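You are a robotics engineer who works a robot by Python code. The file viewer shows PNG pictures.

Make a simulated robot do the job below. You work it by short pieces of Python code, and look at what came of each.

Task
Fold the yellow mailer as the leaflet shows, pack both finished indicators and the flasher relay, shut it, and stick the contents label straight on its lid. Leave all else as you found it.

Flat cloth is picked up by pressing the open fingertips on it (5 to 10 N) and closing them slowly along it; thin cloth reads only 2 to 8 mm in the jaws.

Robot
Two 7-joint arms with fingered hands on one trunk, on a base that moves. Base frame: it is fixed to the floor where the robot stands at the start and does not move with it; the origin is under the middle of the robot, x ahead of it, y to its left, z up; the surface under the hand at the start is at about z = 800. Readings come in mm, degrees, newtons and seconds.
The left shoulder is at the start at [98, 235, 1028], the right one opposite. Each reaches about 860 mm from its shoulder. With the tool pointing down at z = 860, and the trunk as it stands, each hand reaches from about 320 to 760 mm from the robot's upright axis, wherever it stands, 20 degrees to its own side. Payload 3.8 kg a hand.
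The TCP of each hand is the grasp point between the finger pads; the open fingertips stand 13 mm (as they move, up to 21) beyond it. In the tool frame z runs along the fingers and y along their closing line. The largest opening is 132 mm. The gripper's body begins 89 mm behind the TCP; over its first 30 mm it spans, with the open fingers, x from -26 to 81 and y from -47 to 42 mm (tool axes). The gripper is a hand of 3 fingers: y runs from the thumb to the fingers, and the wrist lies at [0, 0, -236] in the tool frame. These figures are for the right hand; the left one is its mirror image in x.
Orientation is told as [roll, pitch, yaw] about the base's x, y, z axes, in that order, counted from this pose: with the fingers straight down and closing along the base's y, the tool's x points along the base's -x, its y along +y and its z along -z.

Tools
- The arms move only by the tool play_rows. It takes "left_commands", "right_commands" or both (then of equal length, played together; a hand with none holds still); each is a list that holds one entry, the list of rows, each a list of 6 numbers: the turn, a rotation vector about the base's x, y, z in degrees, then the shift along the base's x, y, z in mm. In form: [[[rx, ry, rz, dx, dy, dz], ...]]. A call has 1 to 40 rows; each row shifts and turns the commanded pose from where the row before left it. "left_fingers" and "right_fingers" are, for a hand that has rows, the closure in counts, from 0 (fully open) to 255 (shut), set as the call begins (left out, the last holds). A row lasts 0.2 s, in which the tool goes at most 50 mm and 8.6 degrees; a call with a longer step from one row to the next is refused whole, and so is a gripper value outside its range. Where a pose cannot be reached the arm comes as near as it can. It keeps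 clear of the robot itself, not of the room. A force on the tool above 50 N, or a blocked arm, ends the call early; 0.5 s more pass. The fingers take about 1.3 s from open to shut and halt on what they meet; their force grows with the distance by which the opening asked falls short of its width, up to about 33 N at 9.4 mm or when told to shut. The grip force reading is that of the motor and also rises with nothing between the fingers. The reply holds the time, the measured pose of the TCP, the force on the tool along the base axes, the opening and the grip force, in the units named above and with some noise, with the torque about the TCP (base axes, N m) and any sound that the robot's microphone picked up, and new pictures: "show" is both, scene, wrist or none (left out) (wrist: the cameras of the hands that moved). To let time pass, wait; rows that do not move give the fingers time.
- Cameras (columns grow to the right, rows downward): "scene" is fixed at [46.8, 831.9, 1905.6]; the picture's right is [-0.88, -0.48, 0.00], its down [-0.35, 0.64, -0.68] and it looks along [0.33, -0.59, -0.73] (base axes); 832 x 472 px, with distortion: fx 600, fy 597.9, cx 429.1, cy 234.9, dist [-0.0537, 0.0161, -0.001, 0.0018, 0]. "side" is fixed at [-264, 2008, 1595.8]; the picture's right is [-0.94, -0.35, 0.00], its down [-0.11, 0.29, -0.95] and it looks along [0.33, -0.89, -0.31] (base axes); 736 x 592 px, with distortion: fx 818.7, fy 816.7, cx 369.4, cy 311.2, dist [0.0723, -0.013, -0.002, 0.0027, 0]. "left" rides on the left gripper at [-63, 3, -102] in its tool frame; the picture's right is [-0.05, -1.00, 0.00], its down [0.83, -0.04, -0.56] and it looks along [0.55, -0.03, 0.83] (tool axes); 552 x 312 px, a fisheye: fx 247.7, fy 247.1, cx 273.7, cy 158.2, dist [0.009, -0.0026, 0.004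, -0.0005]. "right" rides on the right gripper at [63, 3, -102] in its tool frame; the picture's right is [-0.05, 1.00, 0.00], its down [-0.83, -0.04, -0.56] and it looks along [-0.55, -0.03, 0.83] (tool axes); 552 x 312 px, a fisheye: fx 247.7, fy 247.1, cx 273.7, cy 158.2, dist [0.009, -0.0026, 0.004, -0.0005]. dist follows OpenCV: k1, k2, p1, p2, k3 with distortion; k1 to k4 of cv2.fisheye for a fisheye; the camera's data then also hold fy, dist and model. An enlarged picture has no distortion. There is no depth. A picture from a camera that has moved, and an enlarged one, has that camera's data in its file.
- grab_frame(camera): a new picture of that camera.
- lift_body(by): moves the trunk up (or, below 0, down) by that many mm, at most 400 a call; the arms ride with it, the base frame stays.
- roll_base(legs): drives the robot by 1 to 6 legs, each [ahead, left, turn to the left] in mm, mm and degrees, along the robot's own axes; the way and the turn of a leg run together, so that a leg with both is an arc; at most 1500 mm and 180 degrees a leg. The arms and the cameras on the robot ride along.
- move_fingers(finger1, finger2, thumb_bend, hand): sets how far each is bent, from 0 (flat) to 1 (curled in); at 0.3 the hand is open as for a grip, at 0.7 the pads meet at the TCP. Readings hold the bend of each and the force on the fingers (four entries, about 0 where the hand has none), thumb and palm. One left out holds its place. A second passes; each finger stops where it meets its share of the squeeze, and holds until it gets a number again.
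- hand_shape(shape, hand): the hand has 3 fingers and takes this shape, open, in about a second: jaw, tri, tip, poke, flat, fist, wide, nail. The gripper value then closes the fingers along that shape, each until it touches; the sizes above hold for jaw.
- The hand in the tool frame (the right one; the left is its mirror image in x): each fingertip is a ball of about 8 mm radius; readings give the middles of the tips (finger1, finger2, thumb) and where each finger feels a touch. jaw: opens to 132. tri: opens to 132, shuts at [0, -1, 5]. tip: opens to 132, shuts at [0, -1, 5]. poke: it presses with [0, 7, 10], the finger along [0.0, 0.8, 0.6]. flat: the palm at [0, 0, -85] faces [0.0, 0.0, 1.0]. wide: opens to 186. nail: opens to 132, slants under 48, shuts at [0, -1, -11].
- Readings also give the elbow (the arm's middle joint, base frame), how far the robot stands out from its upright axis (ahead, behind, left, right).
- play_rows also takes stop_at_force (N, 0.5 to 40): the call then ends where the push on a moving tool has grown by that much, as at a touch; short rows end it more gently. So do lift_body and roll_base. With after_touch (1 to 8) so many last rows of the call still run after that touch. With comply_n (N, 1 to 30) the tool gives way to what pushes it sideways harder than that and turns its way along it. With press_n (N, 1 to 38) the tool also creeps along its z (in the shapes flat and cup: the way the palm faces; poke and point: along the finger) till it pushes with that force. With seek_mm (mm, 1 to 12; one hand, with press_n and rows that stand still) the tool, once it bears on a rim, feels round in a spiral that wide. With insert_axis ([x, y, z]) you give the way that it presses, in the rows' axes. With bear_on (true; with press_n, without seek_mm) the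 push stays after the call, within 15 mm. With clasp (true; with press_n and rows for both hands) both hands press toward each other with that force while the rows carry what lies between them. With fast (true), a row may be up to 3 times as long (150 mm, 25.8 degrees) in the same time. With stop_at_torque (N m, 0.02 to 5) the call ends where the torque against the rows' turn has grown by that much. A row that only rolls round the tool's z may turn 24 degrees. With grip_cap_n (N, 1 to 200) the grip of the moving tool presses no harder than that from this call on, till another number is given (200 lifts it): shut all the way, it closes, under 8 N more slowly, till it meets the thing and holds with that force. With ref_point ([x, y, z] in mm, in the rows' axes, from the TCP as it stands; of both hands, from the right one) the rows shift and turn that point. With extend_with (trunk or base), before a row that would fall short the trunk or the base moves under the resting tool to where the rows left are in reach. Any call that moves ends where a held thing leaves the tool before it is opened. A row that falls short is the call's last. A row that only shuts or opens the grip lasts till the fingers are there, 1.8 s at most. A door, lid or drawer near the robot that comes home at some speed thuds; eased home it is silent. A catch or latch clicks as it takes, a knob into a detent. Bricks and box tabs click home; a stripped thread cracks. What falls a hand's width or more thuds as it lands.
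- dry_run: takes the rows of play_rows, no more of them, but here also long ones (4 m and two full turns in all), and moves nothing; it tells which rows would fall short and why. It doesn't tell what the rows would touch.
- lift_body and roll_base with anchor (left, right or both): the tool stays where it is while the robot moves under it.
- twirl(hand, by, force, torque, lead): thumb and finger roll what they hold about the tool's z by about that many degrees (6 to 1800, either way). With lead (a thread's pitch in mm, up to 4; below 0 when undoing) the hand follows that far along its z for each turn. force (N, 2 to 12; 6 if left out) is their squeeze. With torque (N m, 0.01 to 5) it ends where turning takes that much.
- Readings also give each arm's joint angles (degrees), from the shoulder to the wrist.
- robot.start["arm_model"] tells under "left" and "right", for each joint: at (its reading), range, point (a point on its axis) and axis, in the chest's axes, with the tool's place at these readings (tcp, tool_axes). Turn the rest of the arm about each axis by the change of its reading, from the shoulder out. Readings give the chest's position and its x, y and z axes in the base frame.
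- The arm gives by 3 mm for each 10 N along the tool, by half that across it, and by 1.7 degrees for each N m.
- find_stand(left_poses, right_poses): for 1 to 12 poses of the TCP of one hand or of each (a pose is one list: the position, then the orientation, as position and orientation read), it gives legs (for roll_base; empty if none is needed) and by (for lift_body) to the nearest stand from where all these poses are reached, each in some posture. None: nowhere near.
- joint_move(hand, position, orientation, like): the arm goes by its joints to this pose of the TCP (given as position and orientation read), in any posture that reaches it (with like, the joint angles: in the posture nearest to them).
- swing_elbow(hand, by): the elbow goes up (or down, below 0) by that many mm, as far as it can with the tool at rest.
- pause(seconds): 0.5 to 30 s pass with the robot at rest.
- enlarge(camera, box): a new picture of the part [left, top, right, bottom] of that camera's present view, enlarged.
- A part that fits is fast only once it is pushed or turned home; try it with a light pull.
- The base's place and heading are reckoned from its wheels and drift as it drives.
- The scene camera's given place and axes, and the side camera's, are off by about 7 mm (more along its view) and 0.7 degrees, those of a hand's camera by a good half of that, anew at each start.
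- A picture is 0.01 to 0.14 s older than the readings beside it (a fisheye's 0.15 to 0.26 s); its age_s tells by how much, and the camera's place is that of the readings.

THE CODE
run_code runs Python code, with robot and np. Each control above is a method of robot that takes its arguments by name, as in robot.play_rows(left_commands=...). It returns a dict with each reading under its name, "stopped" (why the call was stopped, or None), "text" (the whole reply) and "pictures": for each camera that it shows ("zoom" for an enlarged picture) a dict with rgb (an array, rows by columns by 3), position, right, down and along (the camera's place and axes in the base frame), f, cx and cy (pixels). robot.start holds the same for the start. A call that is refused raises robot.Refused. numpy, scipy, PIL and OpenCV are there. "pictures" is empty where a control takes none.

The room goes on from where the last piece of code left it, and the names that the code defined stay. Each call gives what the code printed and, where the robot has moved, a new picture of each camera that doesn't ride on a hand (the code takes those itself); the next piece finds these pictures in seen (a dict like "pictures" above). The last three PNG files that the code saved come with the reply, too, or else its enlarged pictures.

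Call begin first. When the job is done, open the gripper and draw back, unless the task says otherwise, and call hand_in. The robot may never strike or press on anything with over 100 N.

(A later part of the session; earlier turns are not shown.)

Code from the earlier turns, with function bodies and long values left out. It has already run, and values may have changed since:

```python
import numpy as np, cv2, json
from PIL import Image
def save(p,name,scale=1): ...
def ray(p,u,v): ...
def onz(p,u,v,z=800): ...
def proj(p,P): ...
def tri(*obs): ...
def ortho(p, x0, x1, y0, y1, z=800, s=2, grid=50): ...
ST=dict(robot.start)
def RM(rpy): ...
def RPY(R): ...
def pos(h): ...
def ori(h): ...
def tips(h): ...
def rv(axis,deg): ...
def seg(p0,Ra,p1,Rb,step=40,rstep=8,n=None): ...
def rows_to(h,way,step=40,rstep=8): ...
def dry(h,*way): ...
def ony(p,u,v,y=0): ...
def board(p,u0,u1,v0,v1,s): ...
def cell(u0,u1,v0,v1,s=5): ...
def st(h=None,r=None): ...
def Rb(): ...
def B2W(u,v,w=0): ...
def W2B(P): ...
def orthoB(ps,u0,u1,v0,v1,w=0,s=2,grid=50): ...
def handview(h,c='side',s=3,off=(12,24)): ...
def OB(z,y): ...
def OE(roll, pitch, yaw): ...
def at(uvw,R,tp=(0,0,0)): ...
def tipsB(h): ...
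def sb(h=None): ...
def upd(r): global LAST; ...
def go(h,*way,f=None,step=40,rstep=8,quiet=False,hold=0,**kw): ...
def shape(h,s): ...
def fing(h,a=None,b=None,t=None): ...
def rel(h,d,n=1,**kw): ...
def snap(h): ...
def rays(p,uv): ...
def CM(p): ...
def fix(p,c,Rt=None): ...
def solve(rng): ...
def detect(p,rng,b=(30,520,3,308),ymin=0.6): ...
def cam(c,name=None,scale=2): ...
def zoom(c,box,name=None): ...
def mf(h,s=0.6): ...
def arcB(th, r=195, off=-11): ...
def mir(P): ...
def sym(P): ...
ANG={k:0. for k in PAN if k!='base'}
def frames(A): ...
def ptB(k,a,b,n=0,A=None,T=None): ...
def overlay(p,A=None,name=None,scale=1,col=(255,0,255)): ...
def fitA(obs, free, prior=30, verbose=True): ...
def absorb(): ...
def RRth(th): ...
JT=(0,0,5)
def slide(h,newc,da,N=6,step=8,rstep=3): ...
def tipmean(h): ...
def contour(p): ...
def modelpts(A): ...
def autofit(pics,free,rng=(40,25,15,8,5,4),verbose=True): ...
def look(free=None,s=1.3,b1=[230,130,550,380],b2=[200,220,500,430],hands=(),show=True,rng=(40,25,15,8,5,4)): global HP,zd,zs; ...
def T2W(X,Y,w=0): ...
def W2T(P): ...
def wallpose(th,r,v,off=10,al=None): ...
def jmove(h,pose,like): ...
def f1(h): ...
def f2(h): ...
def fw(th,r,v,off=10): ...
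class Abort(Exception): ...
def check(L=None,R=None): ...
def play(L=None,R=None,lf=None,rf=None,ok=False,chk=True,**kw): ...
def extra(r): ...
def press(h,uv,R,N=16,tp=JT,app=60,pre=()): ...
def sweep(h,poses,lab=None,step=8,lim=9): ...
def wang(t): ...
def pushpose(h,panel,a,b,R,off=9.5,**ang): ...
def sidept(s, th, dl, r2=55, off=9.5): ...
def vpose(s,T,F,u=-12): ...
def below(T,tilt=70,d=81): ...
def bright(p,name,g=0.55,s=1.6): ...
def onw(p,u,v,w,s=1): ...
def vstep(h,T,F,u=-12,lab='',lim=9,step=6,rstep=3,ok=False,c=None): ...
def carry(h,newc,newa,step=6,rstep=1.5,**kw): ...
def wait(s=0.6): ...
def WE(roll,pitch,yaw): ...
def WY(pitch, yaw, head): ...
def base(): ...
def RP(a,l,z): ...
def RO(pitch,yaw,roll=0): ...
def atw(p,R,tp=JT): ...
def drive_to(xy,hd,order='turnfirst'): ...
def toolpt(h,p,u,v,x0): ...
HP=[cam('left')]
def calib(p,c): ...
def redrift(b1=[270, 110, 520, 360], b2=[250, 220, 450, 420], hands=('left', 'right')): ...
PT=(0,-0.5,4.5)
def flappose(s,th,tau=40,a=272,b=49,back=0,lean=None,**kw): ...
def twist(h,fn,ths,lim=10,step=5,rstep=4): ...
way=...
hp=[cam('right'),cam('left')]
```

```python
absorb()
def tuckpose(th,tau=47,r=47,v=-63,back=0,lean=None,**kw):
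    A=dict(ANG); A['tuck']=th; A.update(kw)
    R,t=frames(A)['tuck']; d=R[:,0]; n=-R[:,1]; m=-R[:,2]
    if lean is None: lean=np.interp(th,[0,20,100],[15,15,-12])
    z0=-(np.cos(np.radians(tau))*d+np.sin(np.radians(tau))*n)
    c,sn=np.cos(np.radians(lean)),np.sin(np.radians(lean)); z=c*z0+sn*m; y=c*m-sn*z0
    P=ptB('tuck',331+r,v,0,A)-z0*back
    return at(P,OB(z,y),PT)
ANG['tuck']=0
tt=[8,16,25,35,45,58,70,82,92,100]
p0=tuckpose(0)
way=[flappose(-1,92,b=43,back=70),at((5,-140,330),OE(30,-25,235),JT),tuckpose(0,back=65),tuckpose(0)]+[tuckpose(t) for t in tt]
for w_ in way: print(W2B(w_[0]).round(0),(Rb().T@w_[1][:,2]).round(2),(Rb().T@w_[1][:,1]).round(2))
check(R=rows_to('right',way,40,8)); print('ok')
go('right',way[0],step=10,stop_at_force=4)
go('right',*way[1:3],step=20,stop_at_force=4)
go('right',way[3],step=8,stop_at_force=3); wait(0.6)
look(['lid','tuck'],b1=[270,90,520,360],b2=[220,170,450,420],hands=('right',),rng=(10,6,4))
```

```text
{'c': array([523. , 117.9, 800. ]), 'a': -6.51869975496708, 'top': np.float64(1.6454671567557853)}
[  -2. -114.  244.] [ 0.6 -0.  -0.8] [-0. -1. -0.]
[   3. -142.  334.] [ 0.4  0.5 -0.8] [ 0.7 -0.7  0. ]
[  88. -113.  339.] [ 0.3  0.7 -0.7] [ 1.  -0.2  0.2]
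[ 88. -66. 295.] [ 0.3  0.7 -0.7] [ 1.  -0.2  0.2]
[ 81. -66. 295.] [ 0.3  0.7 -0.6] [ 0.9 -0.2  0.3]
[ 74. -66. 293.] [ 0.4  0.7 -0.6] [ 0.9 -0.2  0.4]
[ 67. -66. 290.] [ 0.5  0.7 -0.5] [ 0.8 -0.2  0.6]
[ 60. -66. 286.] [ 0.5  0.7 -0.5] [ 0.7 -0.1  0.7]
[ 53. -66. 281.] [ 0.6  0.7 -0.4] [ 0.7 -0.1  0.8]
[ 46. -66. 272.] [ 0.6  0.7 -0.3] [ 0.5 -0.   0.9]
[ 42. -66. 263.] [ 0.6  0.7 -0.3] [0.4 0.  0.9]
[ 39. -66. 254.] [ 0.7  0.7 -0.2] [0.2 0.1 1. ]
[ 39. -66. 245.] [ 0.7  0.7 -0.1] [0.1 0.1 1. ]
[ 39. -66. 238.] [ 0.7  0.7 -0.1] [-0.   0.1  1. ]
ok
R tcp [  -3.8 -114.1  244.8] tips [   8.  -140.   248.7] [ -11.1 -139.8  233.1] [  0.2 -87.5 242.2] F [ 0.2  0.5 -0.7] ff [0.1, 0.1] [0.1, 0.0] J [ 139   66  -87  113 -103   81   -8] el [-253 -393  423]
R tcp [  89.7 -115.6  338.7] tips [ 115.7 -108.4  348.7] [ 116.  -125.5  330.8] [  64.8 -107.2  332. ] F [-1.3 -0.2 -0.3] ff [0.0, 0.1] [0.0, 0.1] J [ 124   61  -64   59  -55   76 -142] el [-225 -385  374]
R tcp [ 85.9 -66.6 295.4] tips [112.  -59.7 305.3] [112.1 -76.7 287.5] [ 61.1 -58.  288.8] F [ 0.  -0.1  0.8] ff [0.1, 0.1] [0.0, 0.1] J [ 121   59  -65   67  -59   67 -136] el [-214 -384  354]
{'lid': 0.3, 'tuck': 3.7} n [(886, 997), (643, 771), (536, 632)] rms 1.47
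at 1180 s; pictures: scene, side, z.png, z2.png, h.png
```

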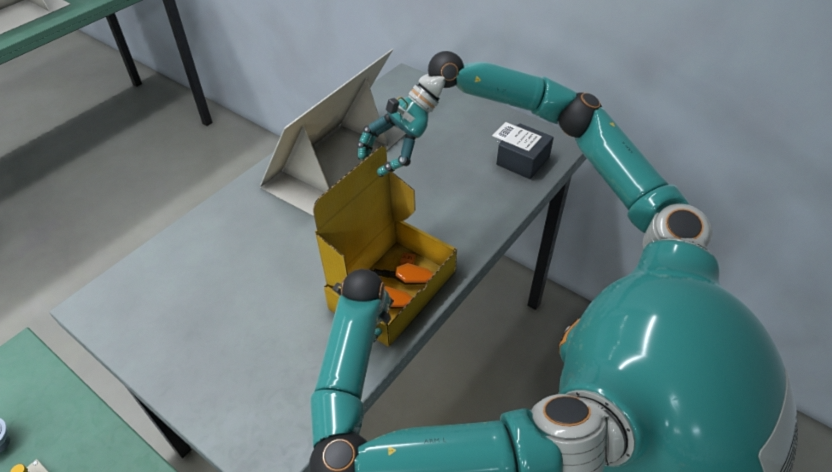

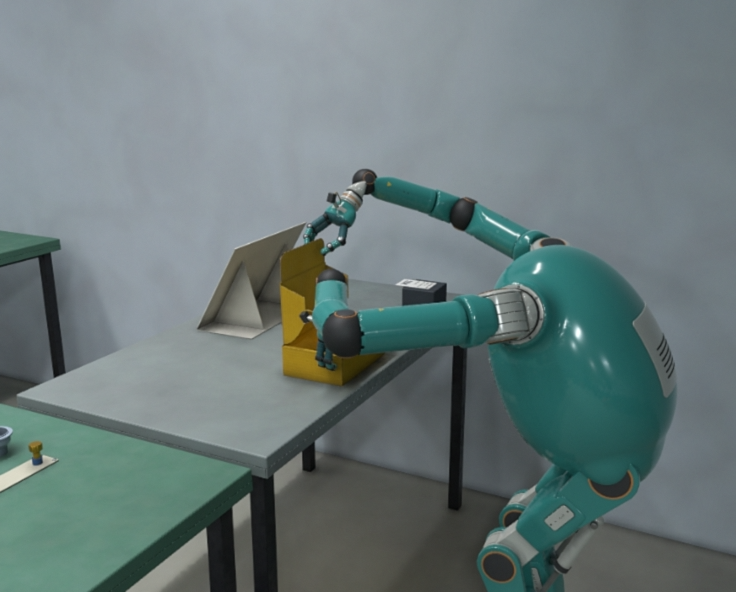

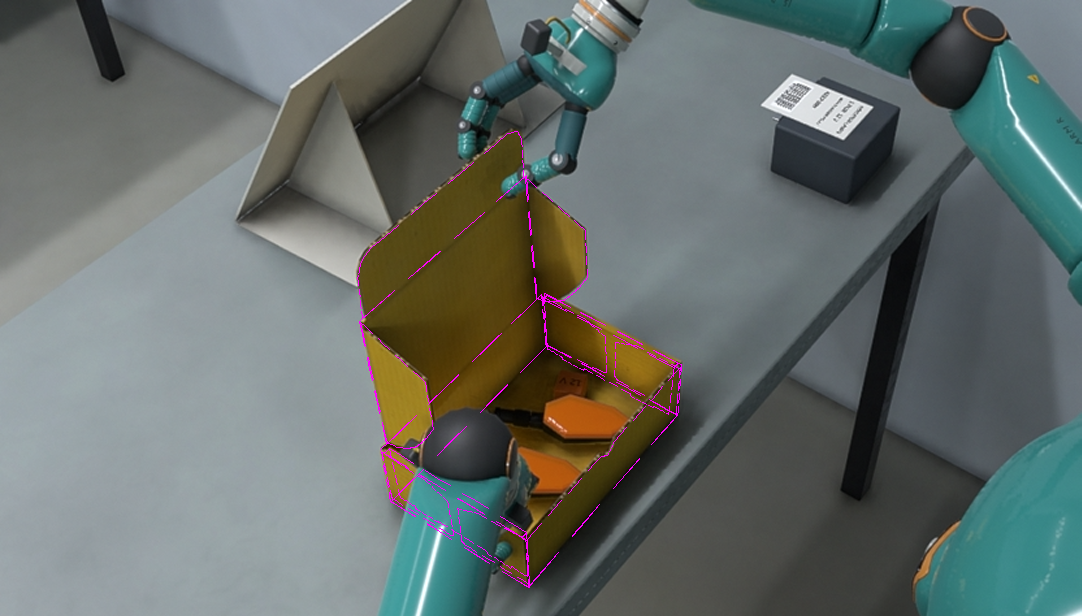

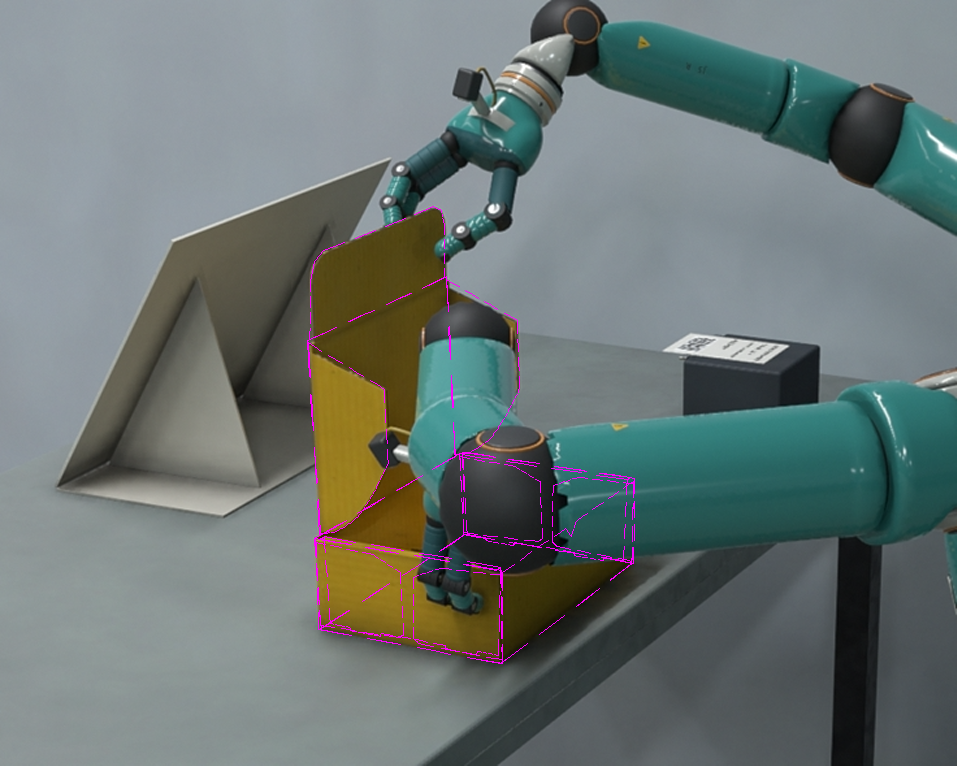

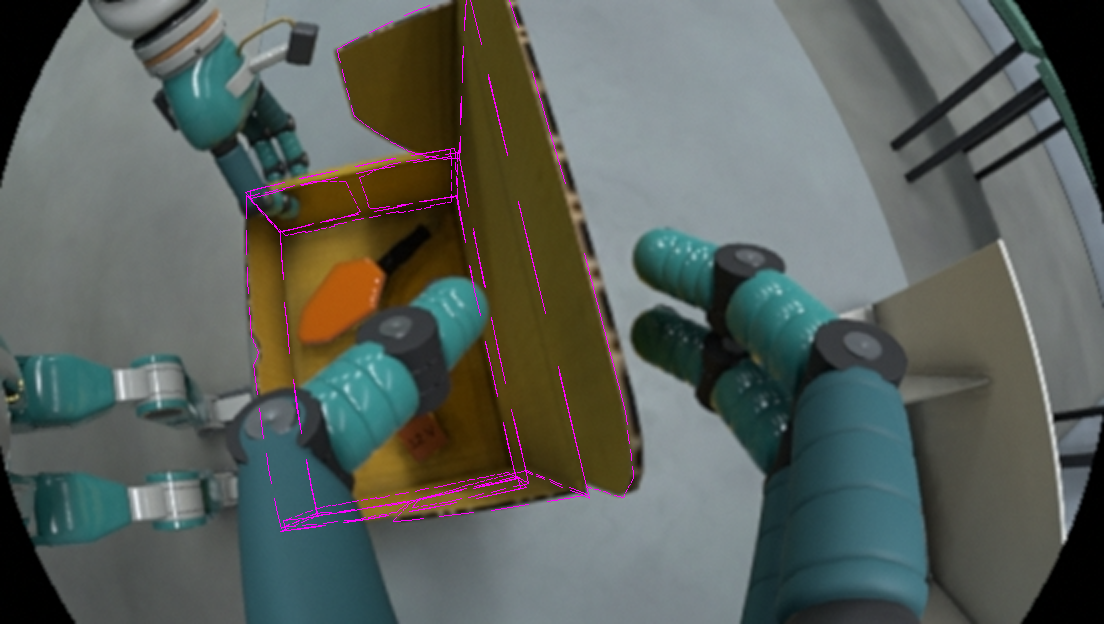

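```python
ANG['lid']=1.0
rel('right',(0,0,0),1,f=255,grip_cap_n=30,ok=True); wait(0.6)
print(ST['right_finger forces'],mf('right'))
twist('right',tuckpose,[8,16,25,35,45,58,70],lim=12)
ANG['tuck']=66
look(['lid','tuck'],b1=[270,90,520,360],b2=[220,170,450,420],hands=('right',),rng=(20,10,6,4)); sb()
```

```text
R tcp [ 87.3 -65.3 295.5] tips [ 93.2 -53.5 302.5] [ 94.5 -71.2 284.5] [ 81.1 -62.4 293. ] F [-0.1 -0.2 -0. ] ff [13.4, 12.8] [26.5, 0.0] J [ 121   59  -65   67  -59   67 -136] el [-214 -384  354]
[13.6, 12.7, 0.1, 0.0, 26.4, 0.0] [-0.6  0.3  0. ]
8 [-0.1  0.5  0.2] [ 0.   0.1 -0. ] [15.9, 12.4, 0.0, 0.0, 28.7, 0.0] 0.0
16 [-0.7  1.2  2.5] [ 0.   0.1 -0.1] [17.3, 12.4, 0.0, 0.0, 29.8, 0.0] 0.0
25 [-0.9  0.5  4.3] [ 0.1  0.2 -0. ] [19.0, 11.6, 0.0, 0.0, 30.9, 0.0] 0.0
35 [-1.6  3.6  8.2] [ 0.1  0.2 -0.1] [19.7, 11.1, 0.1, 0.0, 29.9, 0.0] 0.0
45 [-1.5  4.  11.1] [ 0.1  0.  -0. ] [17.8, 14.3, 0.0, 0.0, 26.6, 0.0] 0.0
58 [-1.3  4.4  8.6] [ 0.1 -0.1  0. ] [16.4, 15.6, 0.1, 0.1, 25.8, 0.0] 0.4
70 [-1.1  4.3  6.8] [ 0.1 -0.1 -0. ] [16.4, 15.3, 0.0, 0.0, 25.8, 0.0] 0.3
{'lid': 0.4, 'tuck': 67.2} n [(758, 902), (582, 709), (514, 537)] rms 1.24
L tcp [-57.4 123.7  62. ] tips [-44.8 135.8  56.4] [-67.8 134.9  52.7] [-57.2 113.5  62.3] F [ 1.1 -2.8  0.3] ff [8.7, 7.6] [19.0, 0.0] J [ 97  68 -60 109 -90  73 -27] el [-265  447  264]
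R tcp [ 45.  -64.1 262.8] tips [ 41.4 -53.1 269.7] [ 57.6 -68.7 262.7] [ 43.3 -61.8 253. ] F [-1.1  4.3  6.8] ff [16.4, 15.3] [25.8, 0.0] J [ 108   79  -70  111 -108   19 -135] el [-279 -478  321]
at 1194 s; pictures: scene, side, z.png, z2.png, h.png
```

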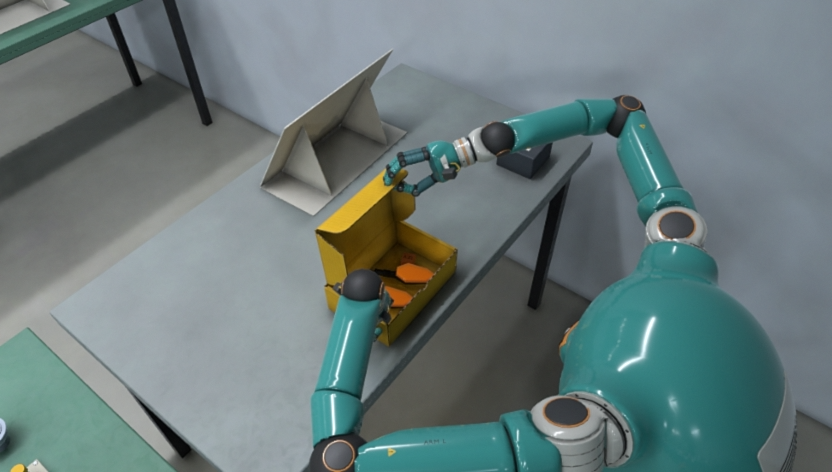

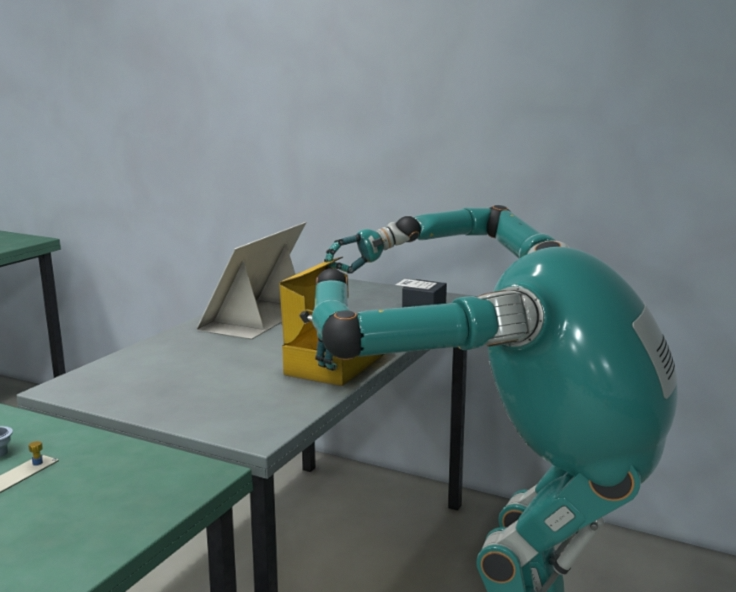

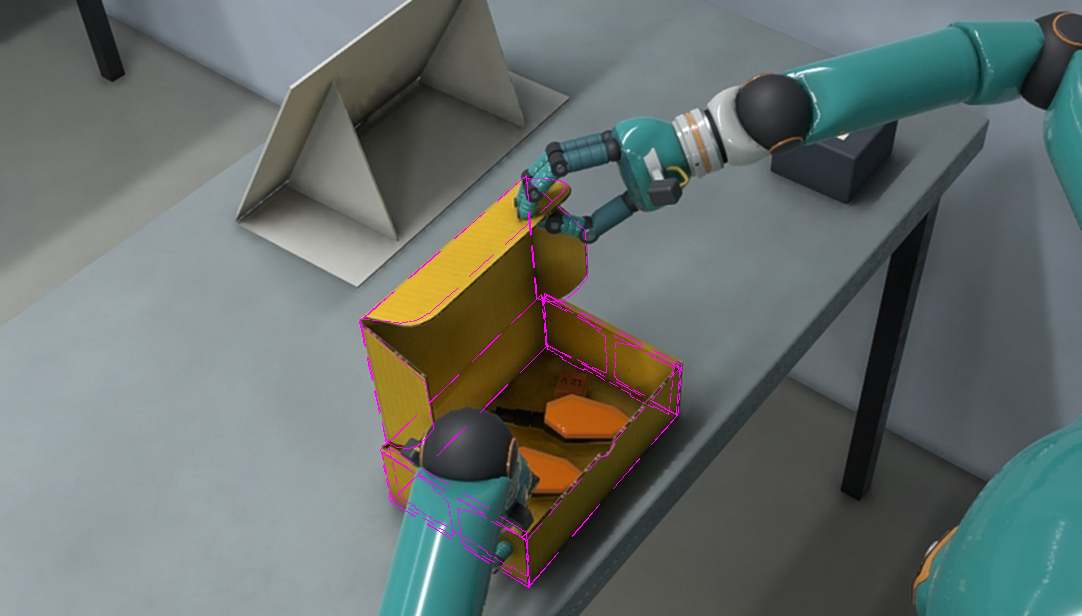

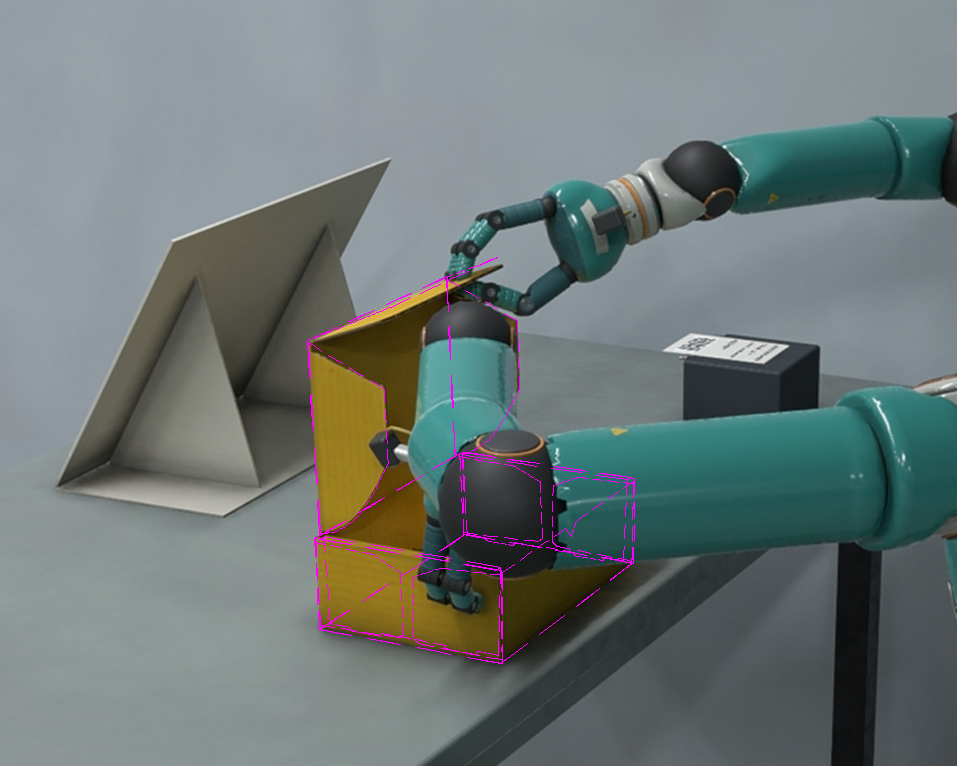

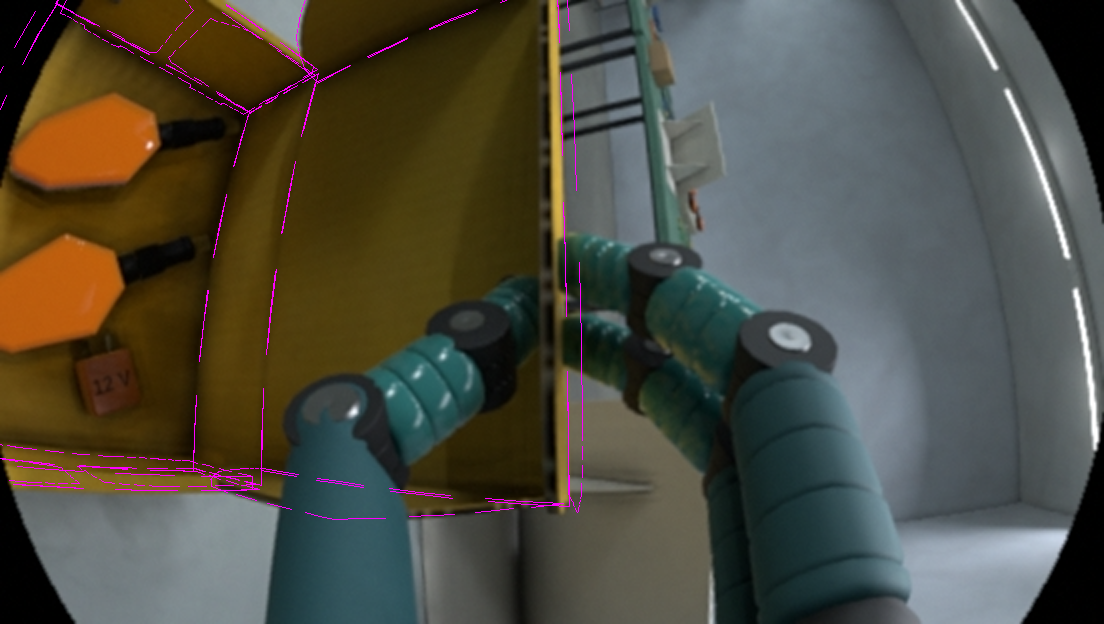

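```python
ANG['lid']=0.7
twist('right',tuckpose,[82,92,98],lim=12)
ANG['tuck']=97
look(['lid','tuck'],b1=[270,90,520,360],b2=[220,170,450,420],hands=('right',),rng=(15,10,6,4),show=False); sb('right')
overlay(HP[0],name='h0.png',scale=1.5)
ANG['lid']=0.7
twist('right',tuckpose,[80,62],lim=12)
rel('right',(0,0,0),3,f=185,ok=True); wait(0.6)
ANG['tuck']=60
look(['lid','tuck'],b1=[270,90,520,360],b2=[220,170,450,420],hands=('right',),rng=(15,10,6,4))
```

```text
82 [-1.4  5.5  5.7] [ 0.1 -0.1  0. ] [16.6, 14.3, 0.0, 0.0, 25.5, 0.1] 0.0
92 [-0.8  5.7  4.9] [ 0.1 -0.1 -0. ] [16.3, 14.7, 0.0, 0.1, 25.9, 0.0] 0.0
98 [-0.7  5.2  4.4] [ 0.1 -0.1  0.1] [17.8, 13.4, 0.0, 0.0, 26.6, 0.1] 0.0
{'lid': 0.3, 'tuck': 89.4} n [(775, 902), (611, 677), (371, 371)] rms 1.5
R tcp [ 42.6 -66.9 242.1] tips [ 36.8 -54.4 245.6] [ 54.3 -72.3 246.2] [ 45.3 -64.7 232.5] F [-0.7  5.2  4.4] ff [17.8, 13.4] [26.6, 0.1] J [  88   75  -54  116 -148   19 -127] el [-284 -488  253]
80 [-0.4  4.4  2.8] [ 0.  -0.1  0. ] [15.2, 14.4, 0.0, 0.0, 26.8, 0.0] 0.0
62 [-0.2  3.3  1.6] [ 0. -0. -0.] [13.8, 14.0, 0.1, 0.0, 26.7, 0.1] 0.0
R tcp [ 51.4 -68.9 267.3] tips [ 59.3 -57.  292.4] [ 74.9 -74.2 283.7] [ 40.3 -65.2 242.6] F [-0.4  0.9  0.4] ff [0.1, 0.1] [0.1, 0.1] J [ 111   79  -72  109  -97   21 -138] el [-278 -475  334]
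{'lid': -0.7, 'tuck': 69.4} n [(825, 932), (593, 688), (576, 611)] rms 1.18
at 1205 s; pictures: scene, side, z.png, z2.png, h.png
```

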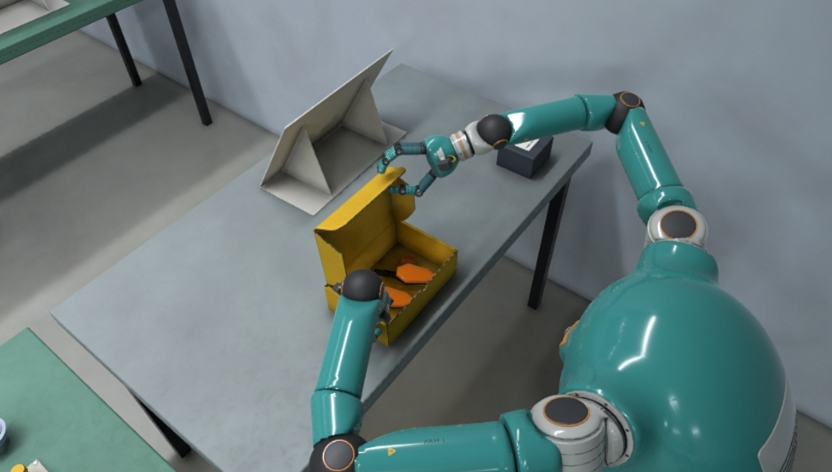

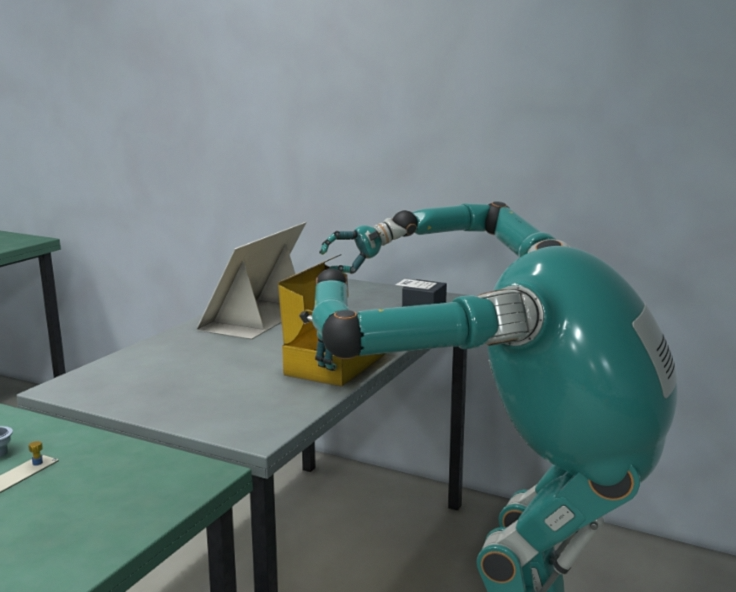

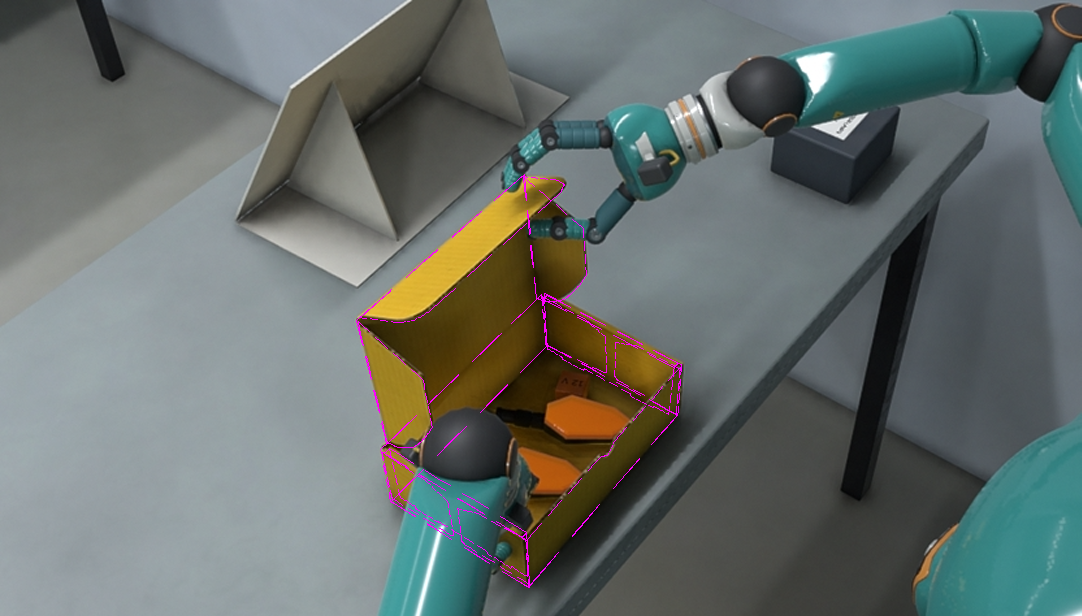

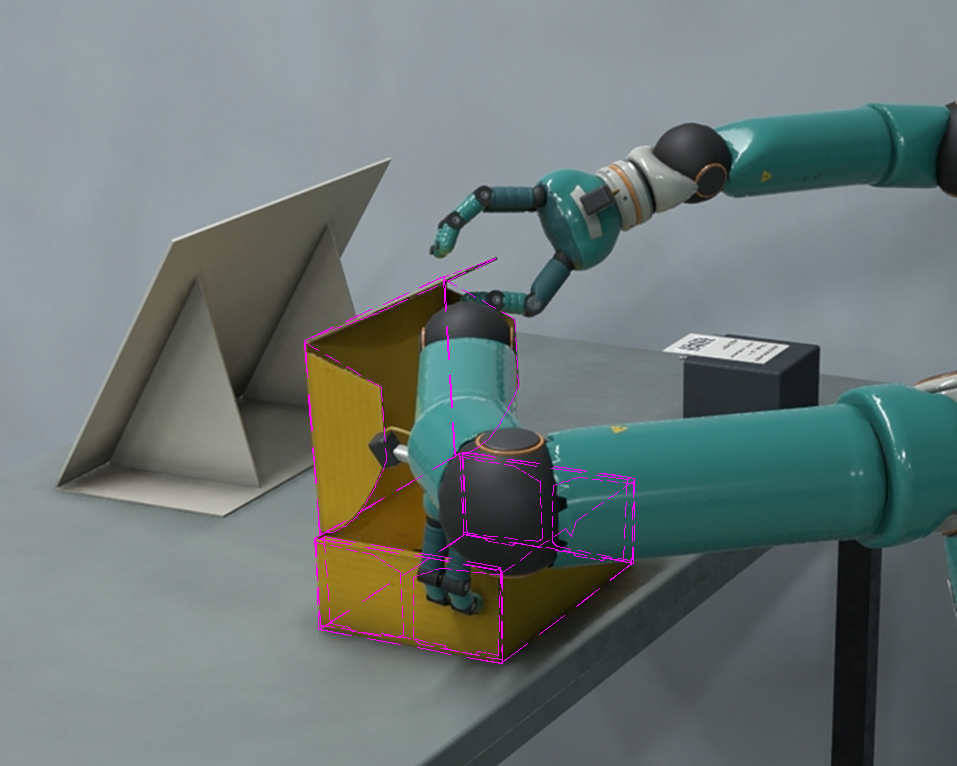

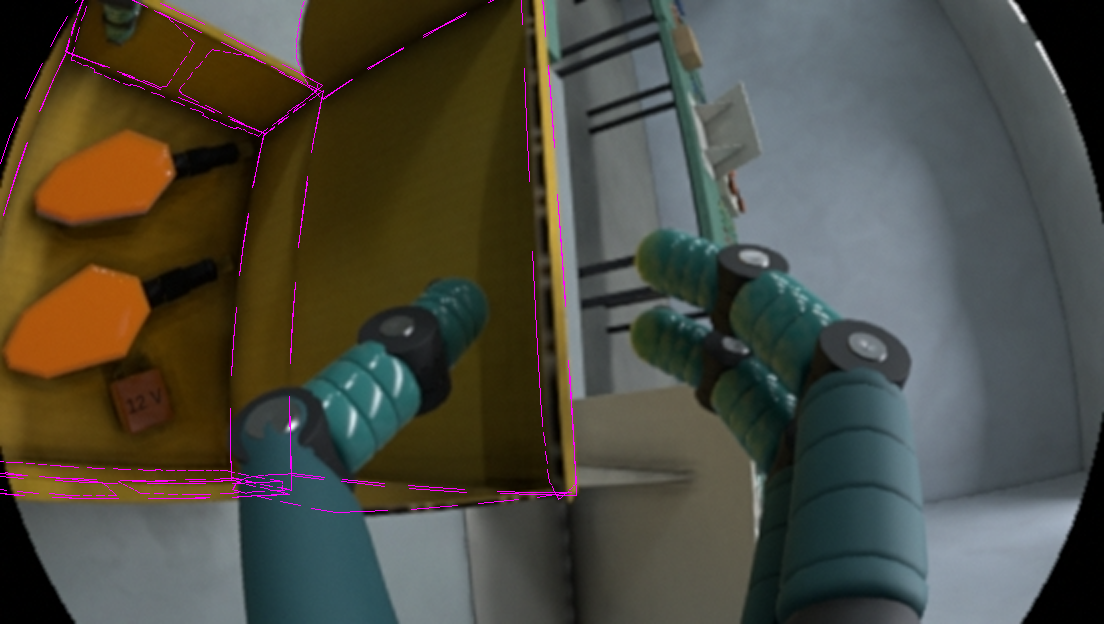

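```python
def lidA(phi,th=None,**kw):
    A=dict(ANG); A.update(kw); A['lid']=180-phi-A['back']
    if th is not None: A['tuck']=th
    return A
def lidpt(phi,rF,v,off=9.5,**kw): return ptB('lid',331-rF,v,-off,lidA(phi,**kw))
def tuckpt(phi,th,r,v,off=9.5,**kw): return ptB('tuck',331+r,v,-off,lidA(phi,th,**kw))
def thumbpose(phi,rF,pitch,c=60,v=-15,off=9.5,**kw):
    return at(lidpt(phi,rF,v,off,**kw),OE(0,-pitch,90),(0,-(76-0.263*c),4))
phi0=180-ANG['back']-ANG['lid']; print(phi0)
way=[tuckpose(62,back=75),at((-20,-210,270),OE(25,-25,215),JT),at((0,-230,260),OE(8,-10,150),JT),thumbpose(phi0,20,3,v=-200,off=20),thumbpose(phi0,20,3,v=-30,off=20),thumbpose(phi0,20,3,v=-30),thumbpose(80,22,3,v=-25),thumbpose(68,26,3,v=-15),thumbpose(50,40,3)]
for w_ in way: print(W2B(w_[0]).round(0))
check(R=rows_to('right',way,45,8.5)); print('ok')
go('right',way[0],step=10,stop_at_force=4)
go('right',*way[1:4],f=60,step=30)
go('right',way[4],step=15,stop_at_force=3); wait(0.5)
look(['lid','tuck'],b1=[270,90,520,360],b2=[220,170,450,420],hands=('right',),rng=(10,6,4))
```

```text
92.98675006817238
[  10. -121.  298.]
[ -22. -212.  274.]
[  -1. -231.  265.]
[  55. -199.  225.]
[ 55. -30. 225.]
[ 44. -30. 226.]
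[ 12. -25. 224.]
[-16. -15. 214.]
[-47. -15. 183.]
ok
R tcp [   9.3 -120.6  298.7] tips [  17.4 -108.5  323.6] [  33.1 -125.4  314.7] [  -2.2 -117.2  274.2] F [-0.1 -0.3  0.4] ff [0.0, 0.0] [0.0, 0.0] J [ 109   90  -66  115  -78   24 -153] el [-331 -514  347]
R tcp [  54.4 -198.8  223.2] tips [  -2.9 -209.5  214.9] [  -3.4 -186.8  215.7] [ 114.3 -199.3  222. ] F [ 0.   0.  -0.5] ff [0.1, 0.1] [0.1, 0.0] J [133  54 -88  60 -73  97  35] el [-214 -344  400]
R tcp [ 54.5 -30.  225.4] tips [ -2.7 -41.1 217.3] [ -3.4 -18.4 218.2] [114.5 -30.  224. ] F [ 0.6  0.9 -0.6] ff [0.0, 0.0] [0.0, 0.0] J [138  29 -88  38 -71  98  40] el [-195 -197  397]
{'lid': 0.5, 'tuck': 67.7} n [(732, 855), (580, 708), (521, 521)] rms 1.47
at 1222 s; pictures: scene, side, z.png, z2.png, h.png
```

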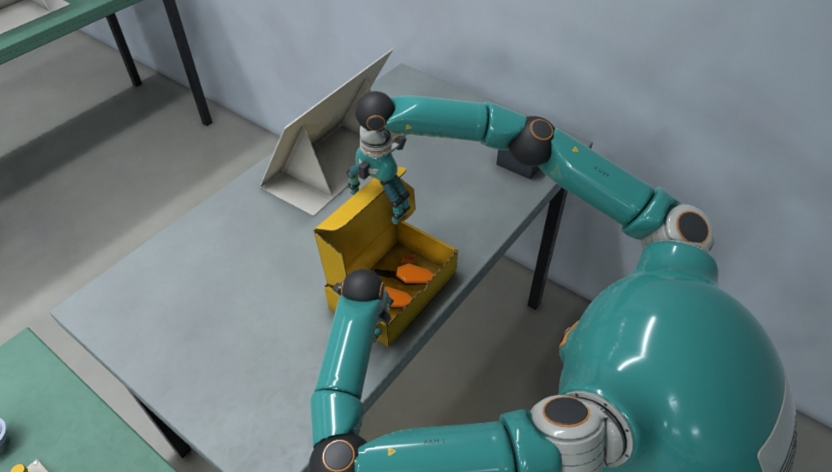

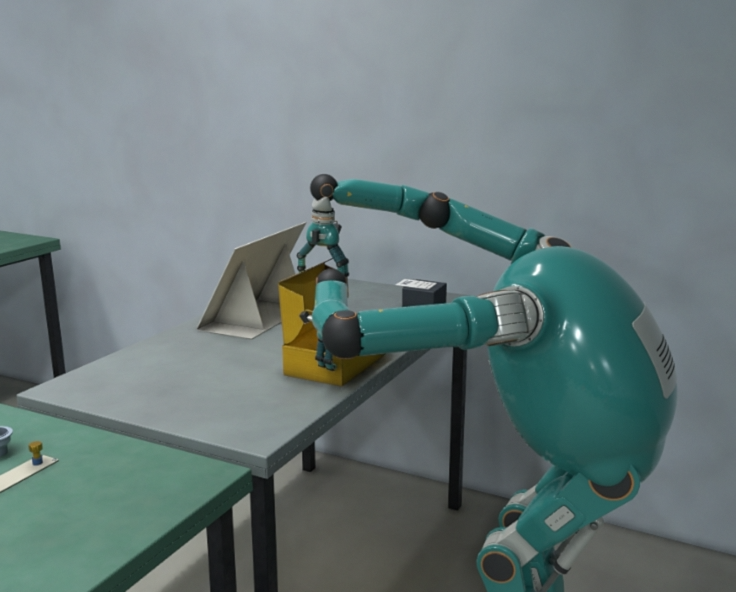

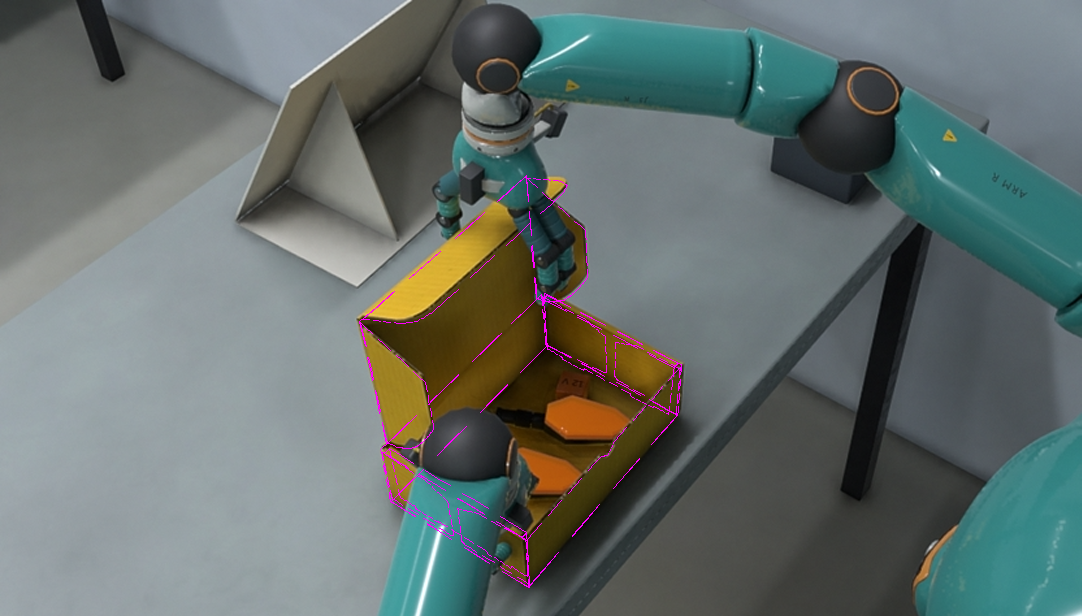

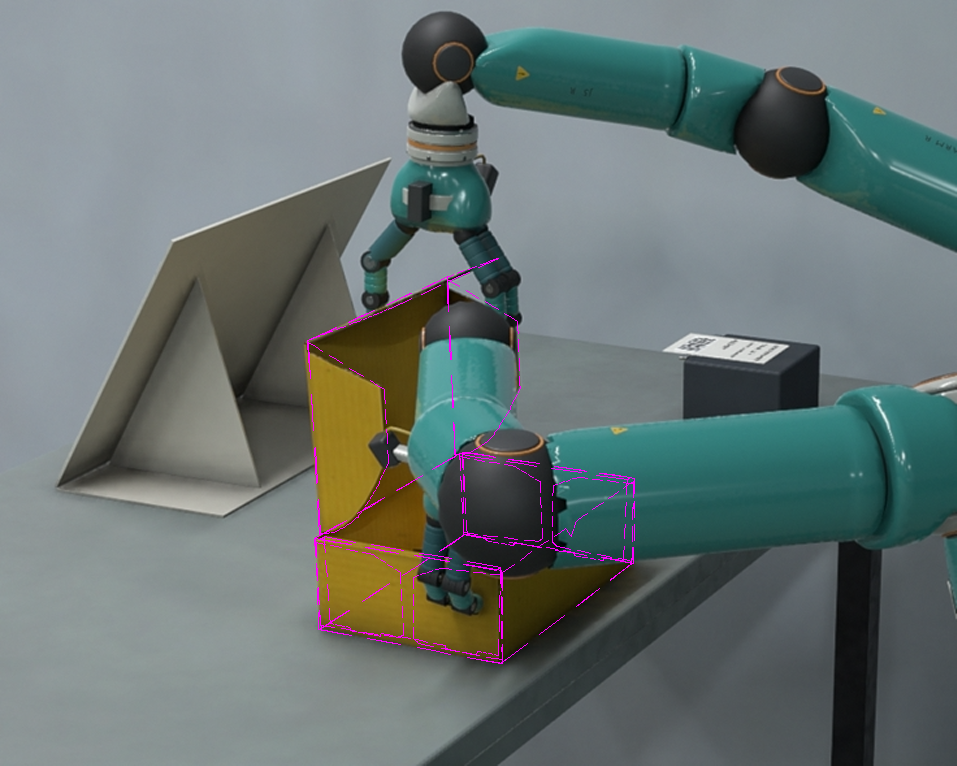

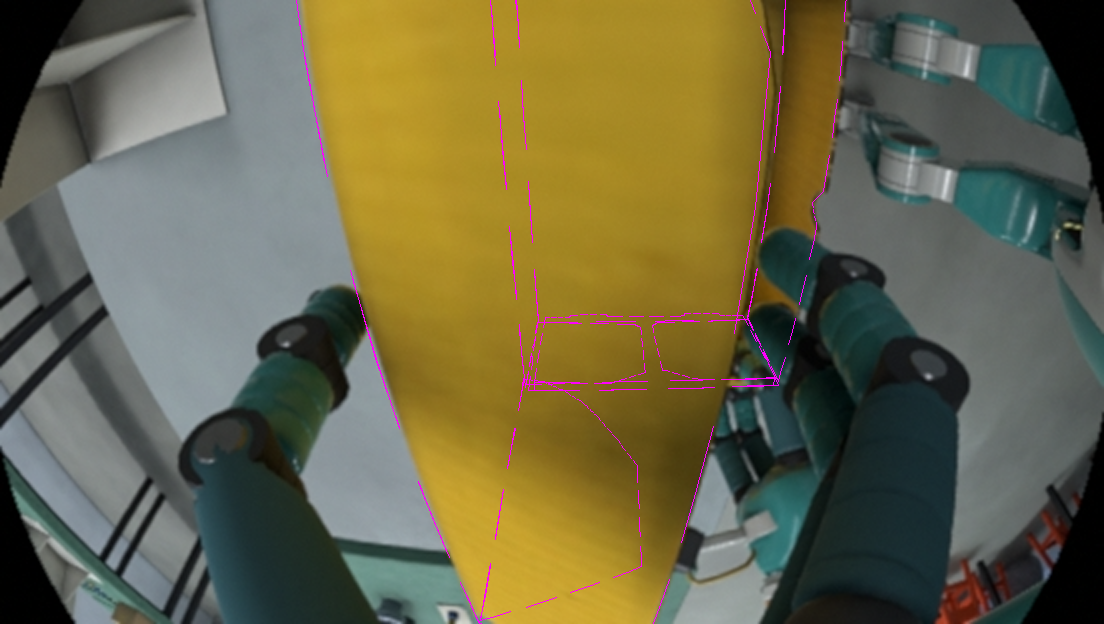

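```python
def lidstep(p,lab,lim=6,f=None,step=6,rstep=3):
    go('right',p,f=f,step=step,rstep=rstep,quiet=True,stop_at_force=lim); F=mf('right',0.5)
    print(lab,'F',F.round(1),'tips',tipsB('right').round(0).tolist(),'ff',ST['right_finger forces'],'L',(np.array(ST['left_wrist_force'])@Rb()).round(1))
for ph,rF,v in((90,20,-30),(83,21,-27),(76,23,-22),(70,25,-17)):
    lidstep(thumbpose(ph,rF,3,v=v),ph)
ANG['lid']=180-70-ANG['back']
look(['lid','back','tuck','dL','dR'],b1=[270,130,500,360],b2=[240,220,430,400],hands=('left','right'),rng=(15,10,6,4))
```

```text
90 F [ 0.4  0.2 -0.2] tips [[-19.0, -41.0, 219.0], [-20.0, -18.0, 220.0], [98.0, -30.0, 226.0]] ff [0.0, 0.0, 0.0, 0.1, 0.4, 0.0] L [-0.3  0.7  0.3]
83 F [ 0.8 -0.4  0.2] tips [[-39.0, -38.0, 218.0], [-39.0, -15.0, 219.0], [78.0, -26.0, 226.0]] ff [0.1, 0.0, 0.0, 0.0, 0.9, 0.1] L [-0.4  0.1 -0.2]
76 F [ 1.1 -0.8  0.5] tips [[-56.0, -34.0, 213.0], [-56.0, -11.0, 214.0], [62.0, -22.0, 220.0]] ff [0.0, 0.1, 0.0, 0.0, 1.0, 0.1] L [-0.3  0.3 -0.5]
70 F [ 1.1 -0.5 -0.3] tips [[-68.0, -28.0, 208.0], [-68.0, -5.0, 209.0], [50.0, -17.0, 216.0]] ff [0.0, 0.0, 0.0, 0.0, 1.4, 0.0] L [-1.   1.3 -0.7]
{'lid': 10.1, 'back': 95.3, 'tuck': 63.7, 'dL': 85.5, 'dR': 82.6} n [(465, 867), (378, 526), (294, 507), (241, 541)] rms 1.9
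at 1229 s; pictures: scene, side, z.png, z2.png, h.png
```

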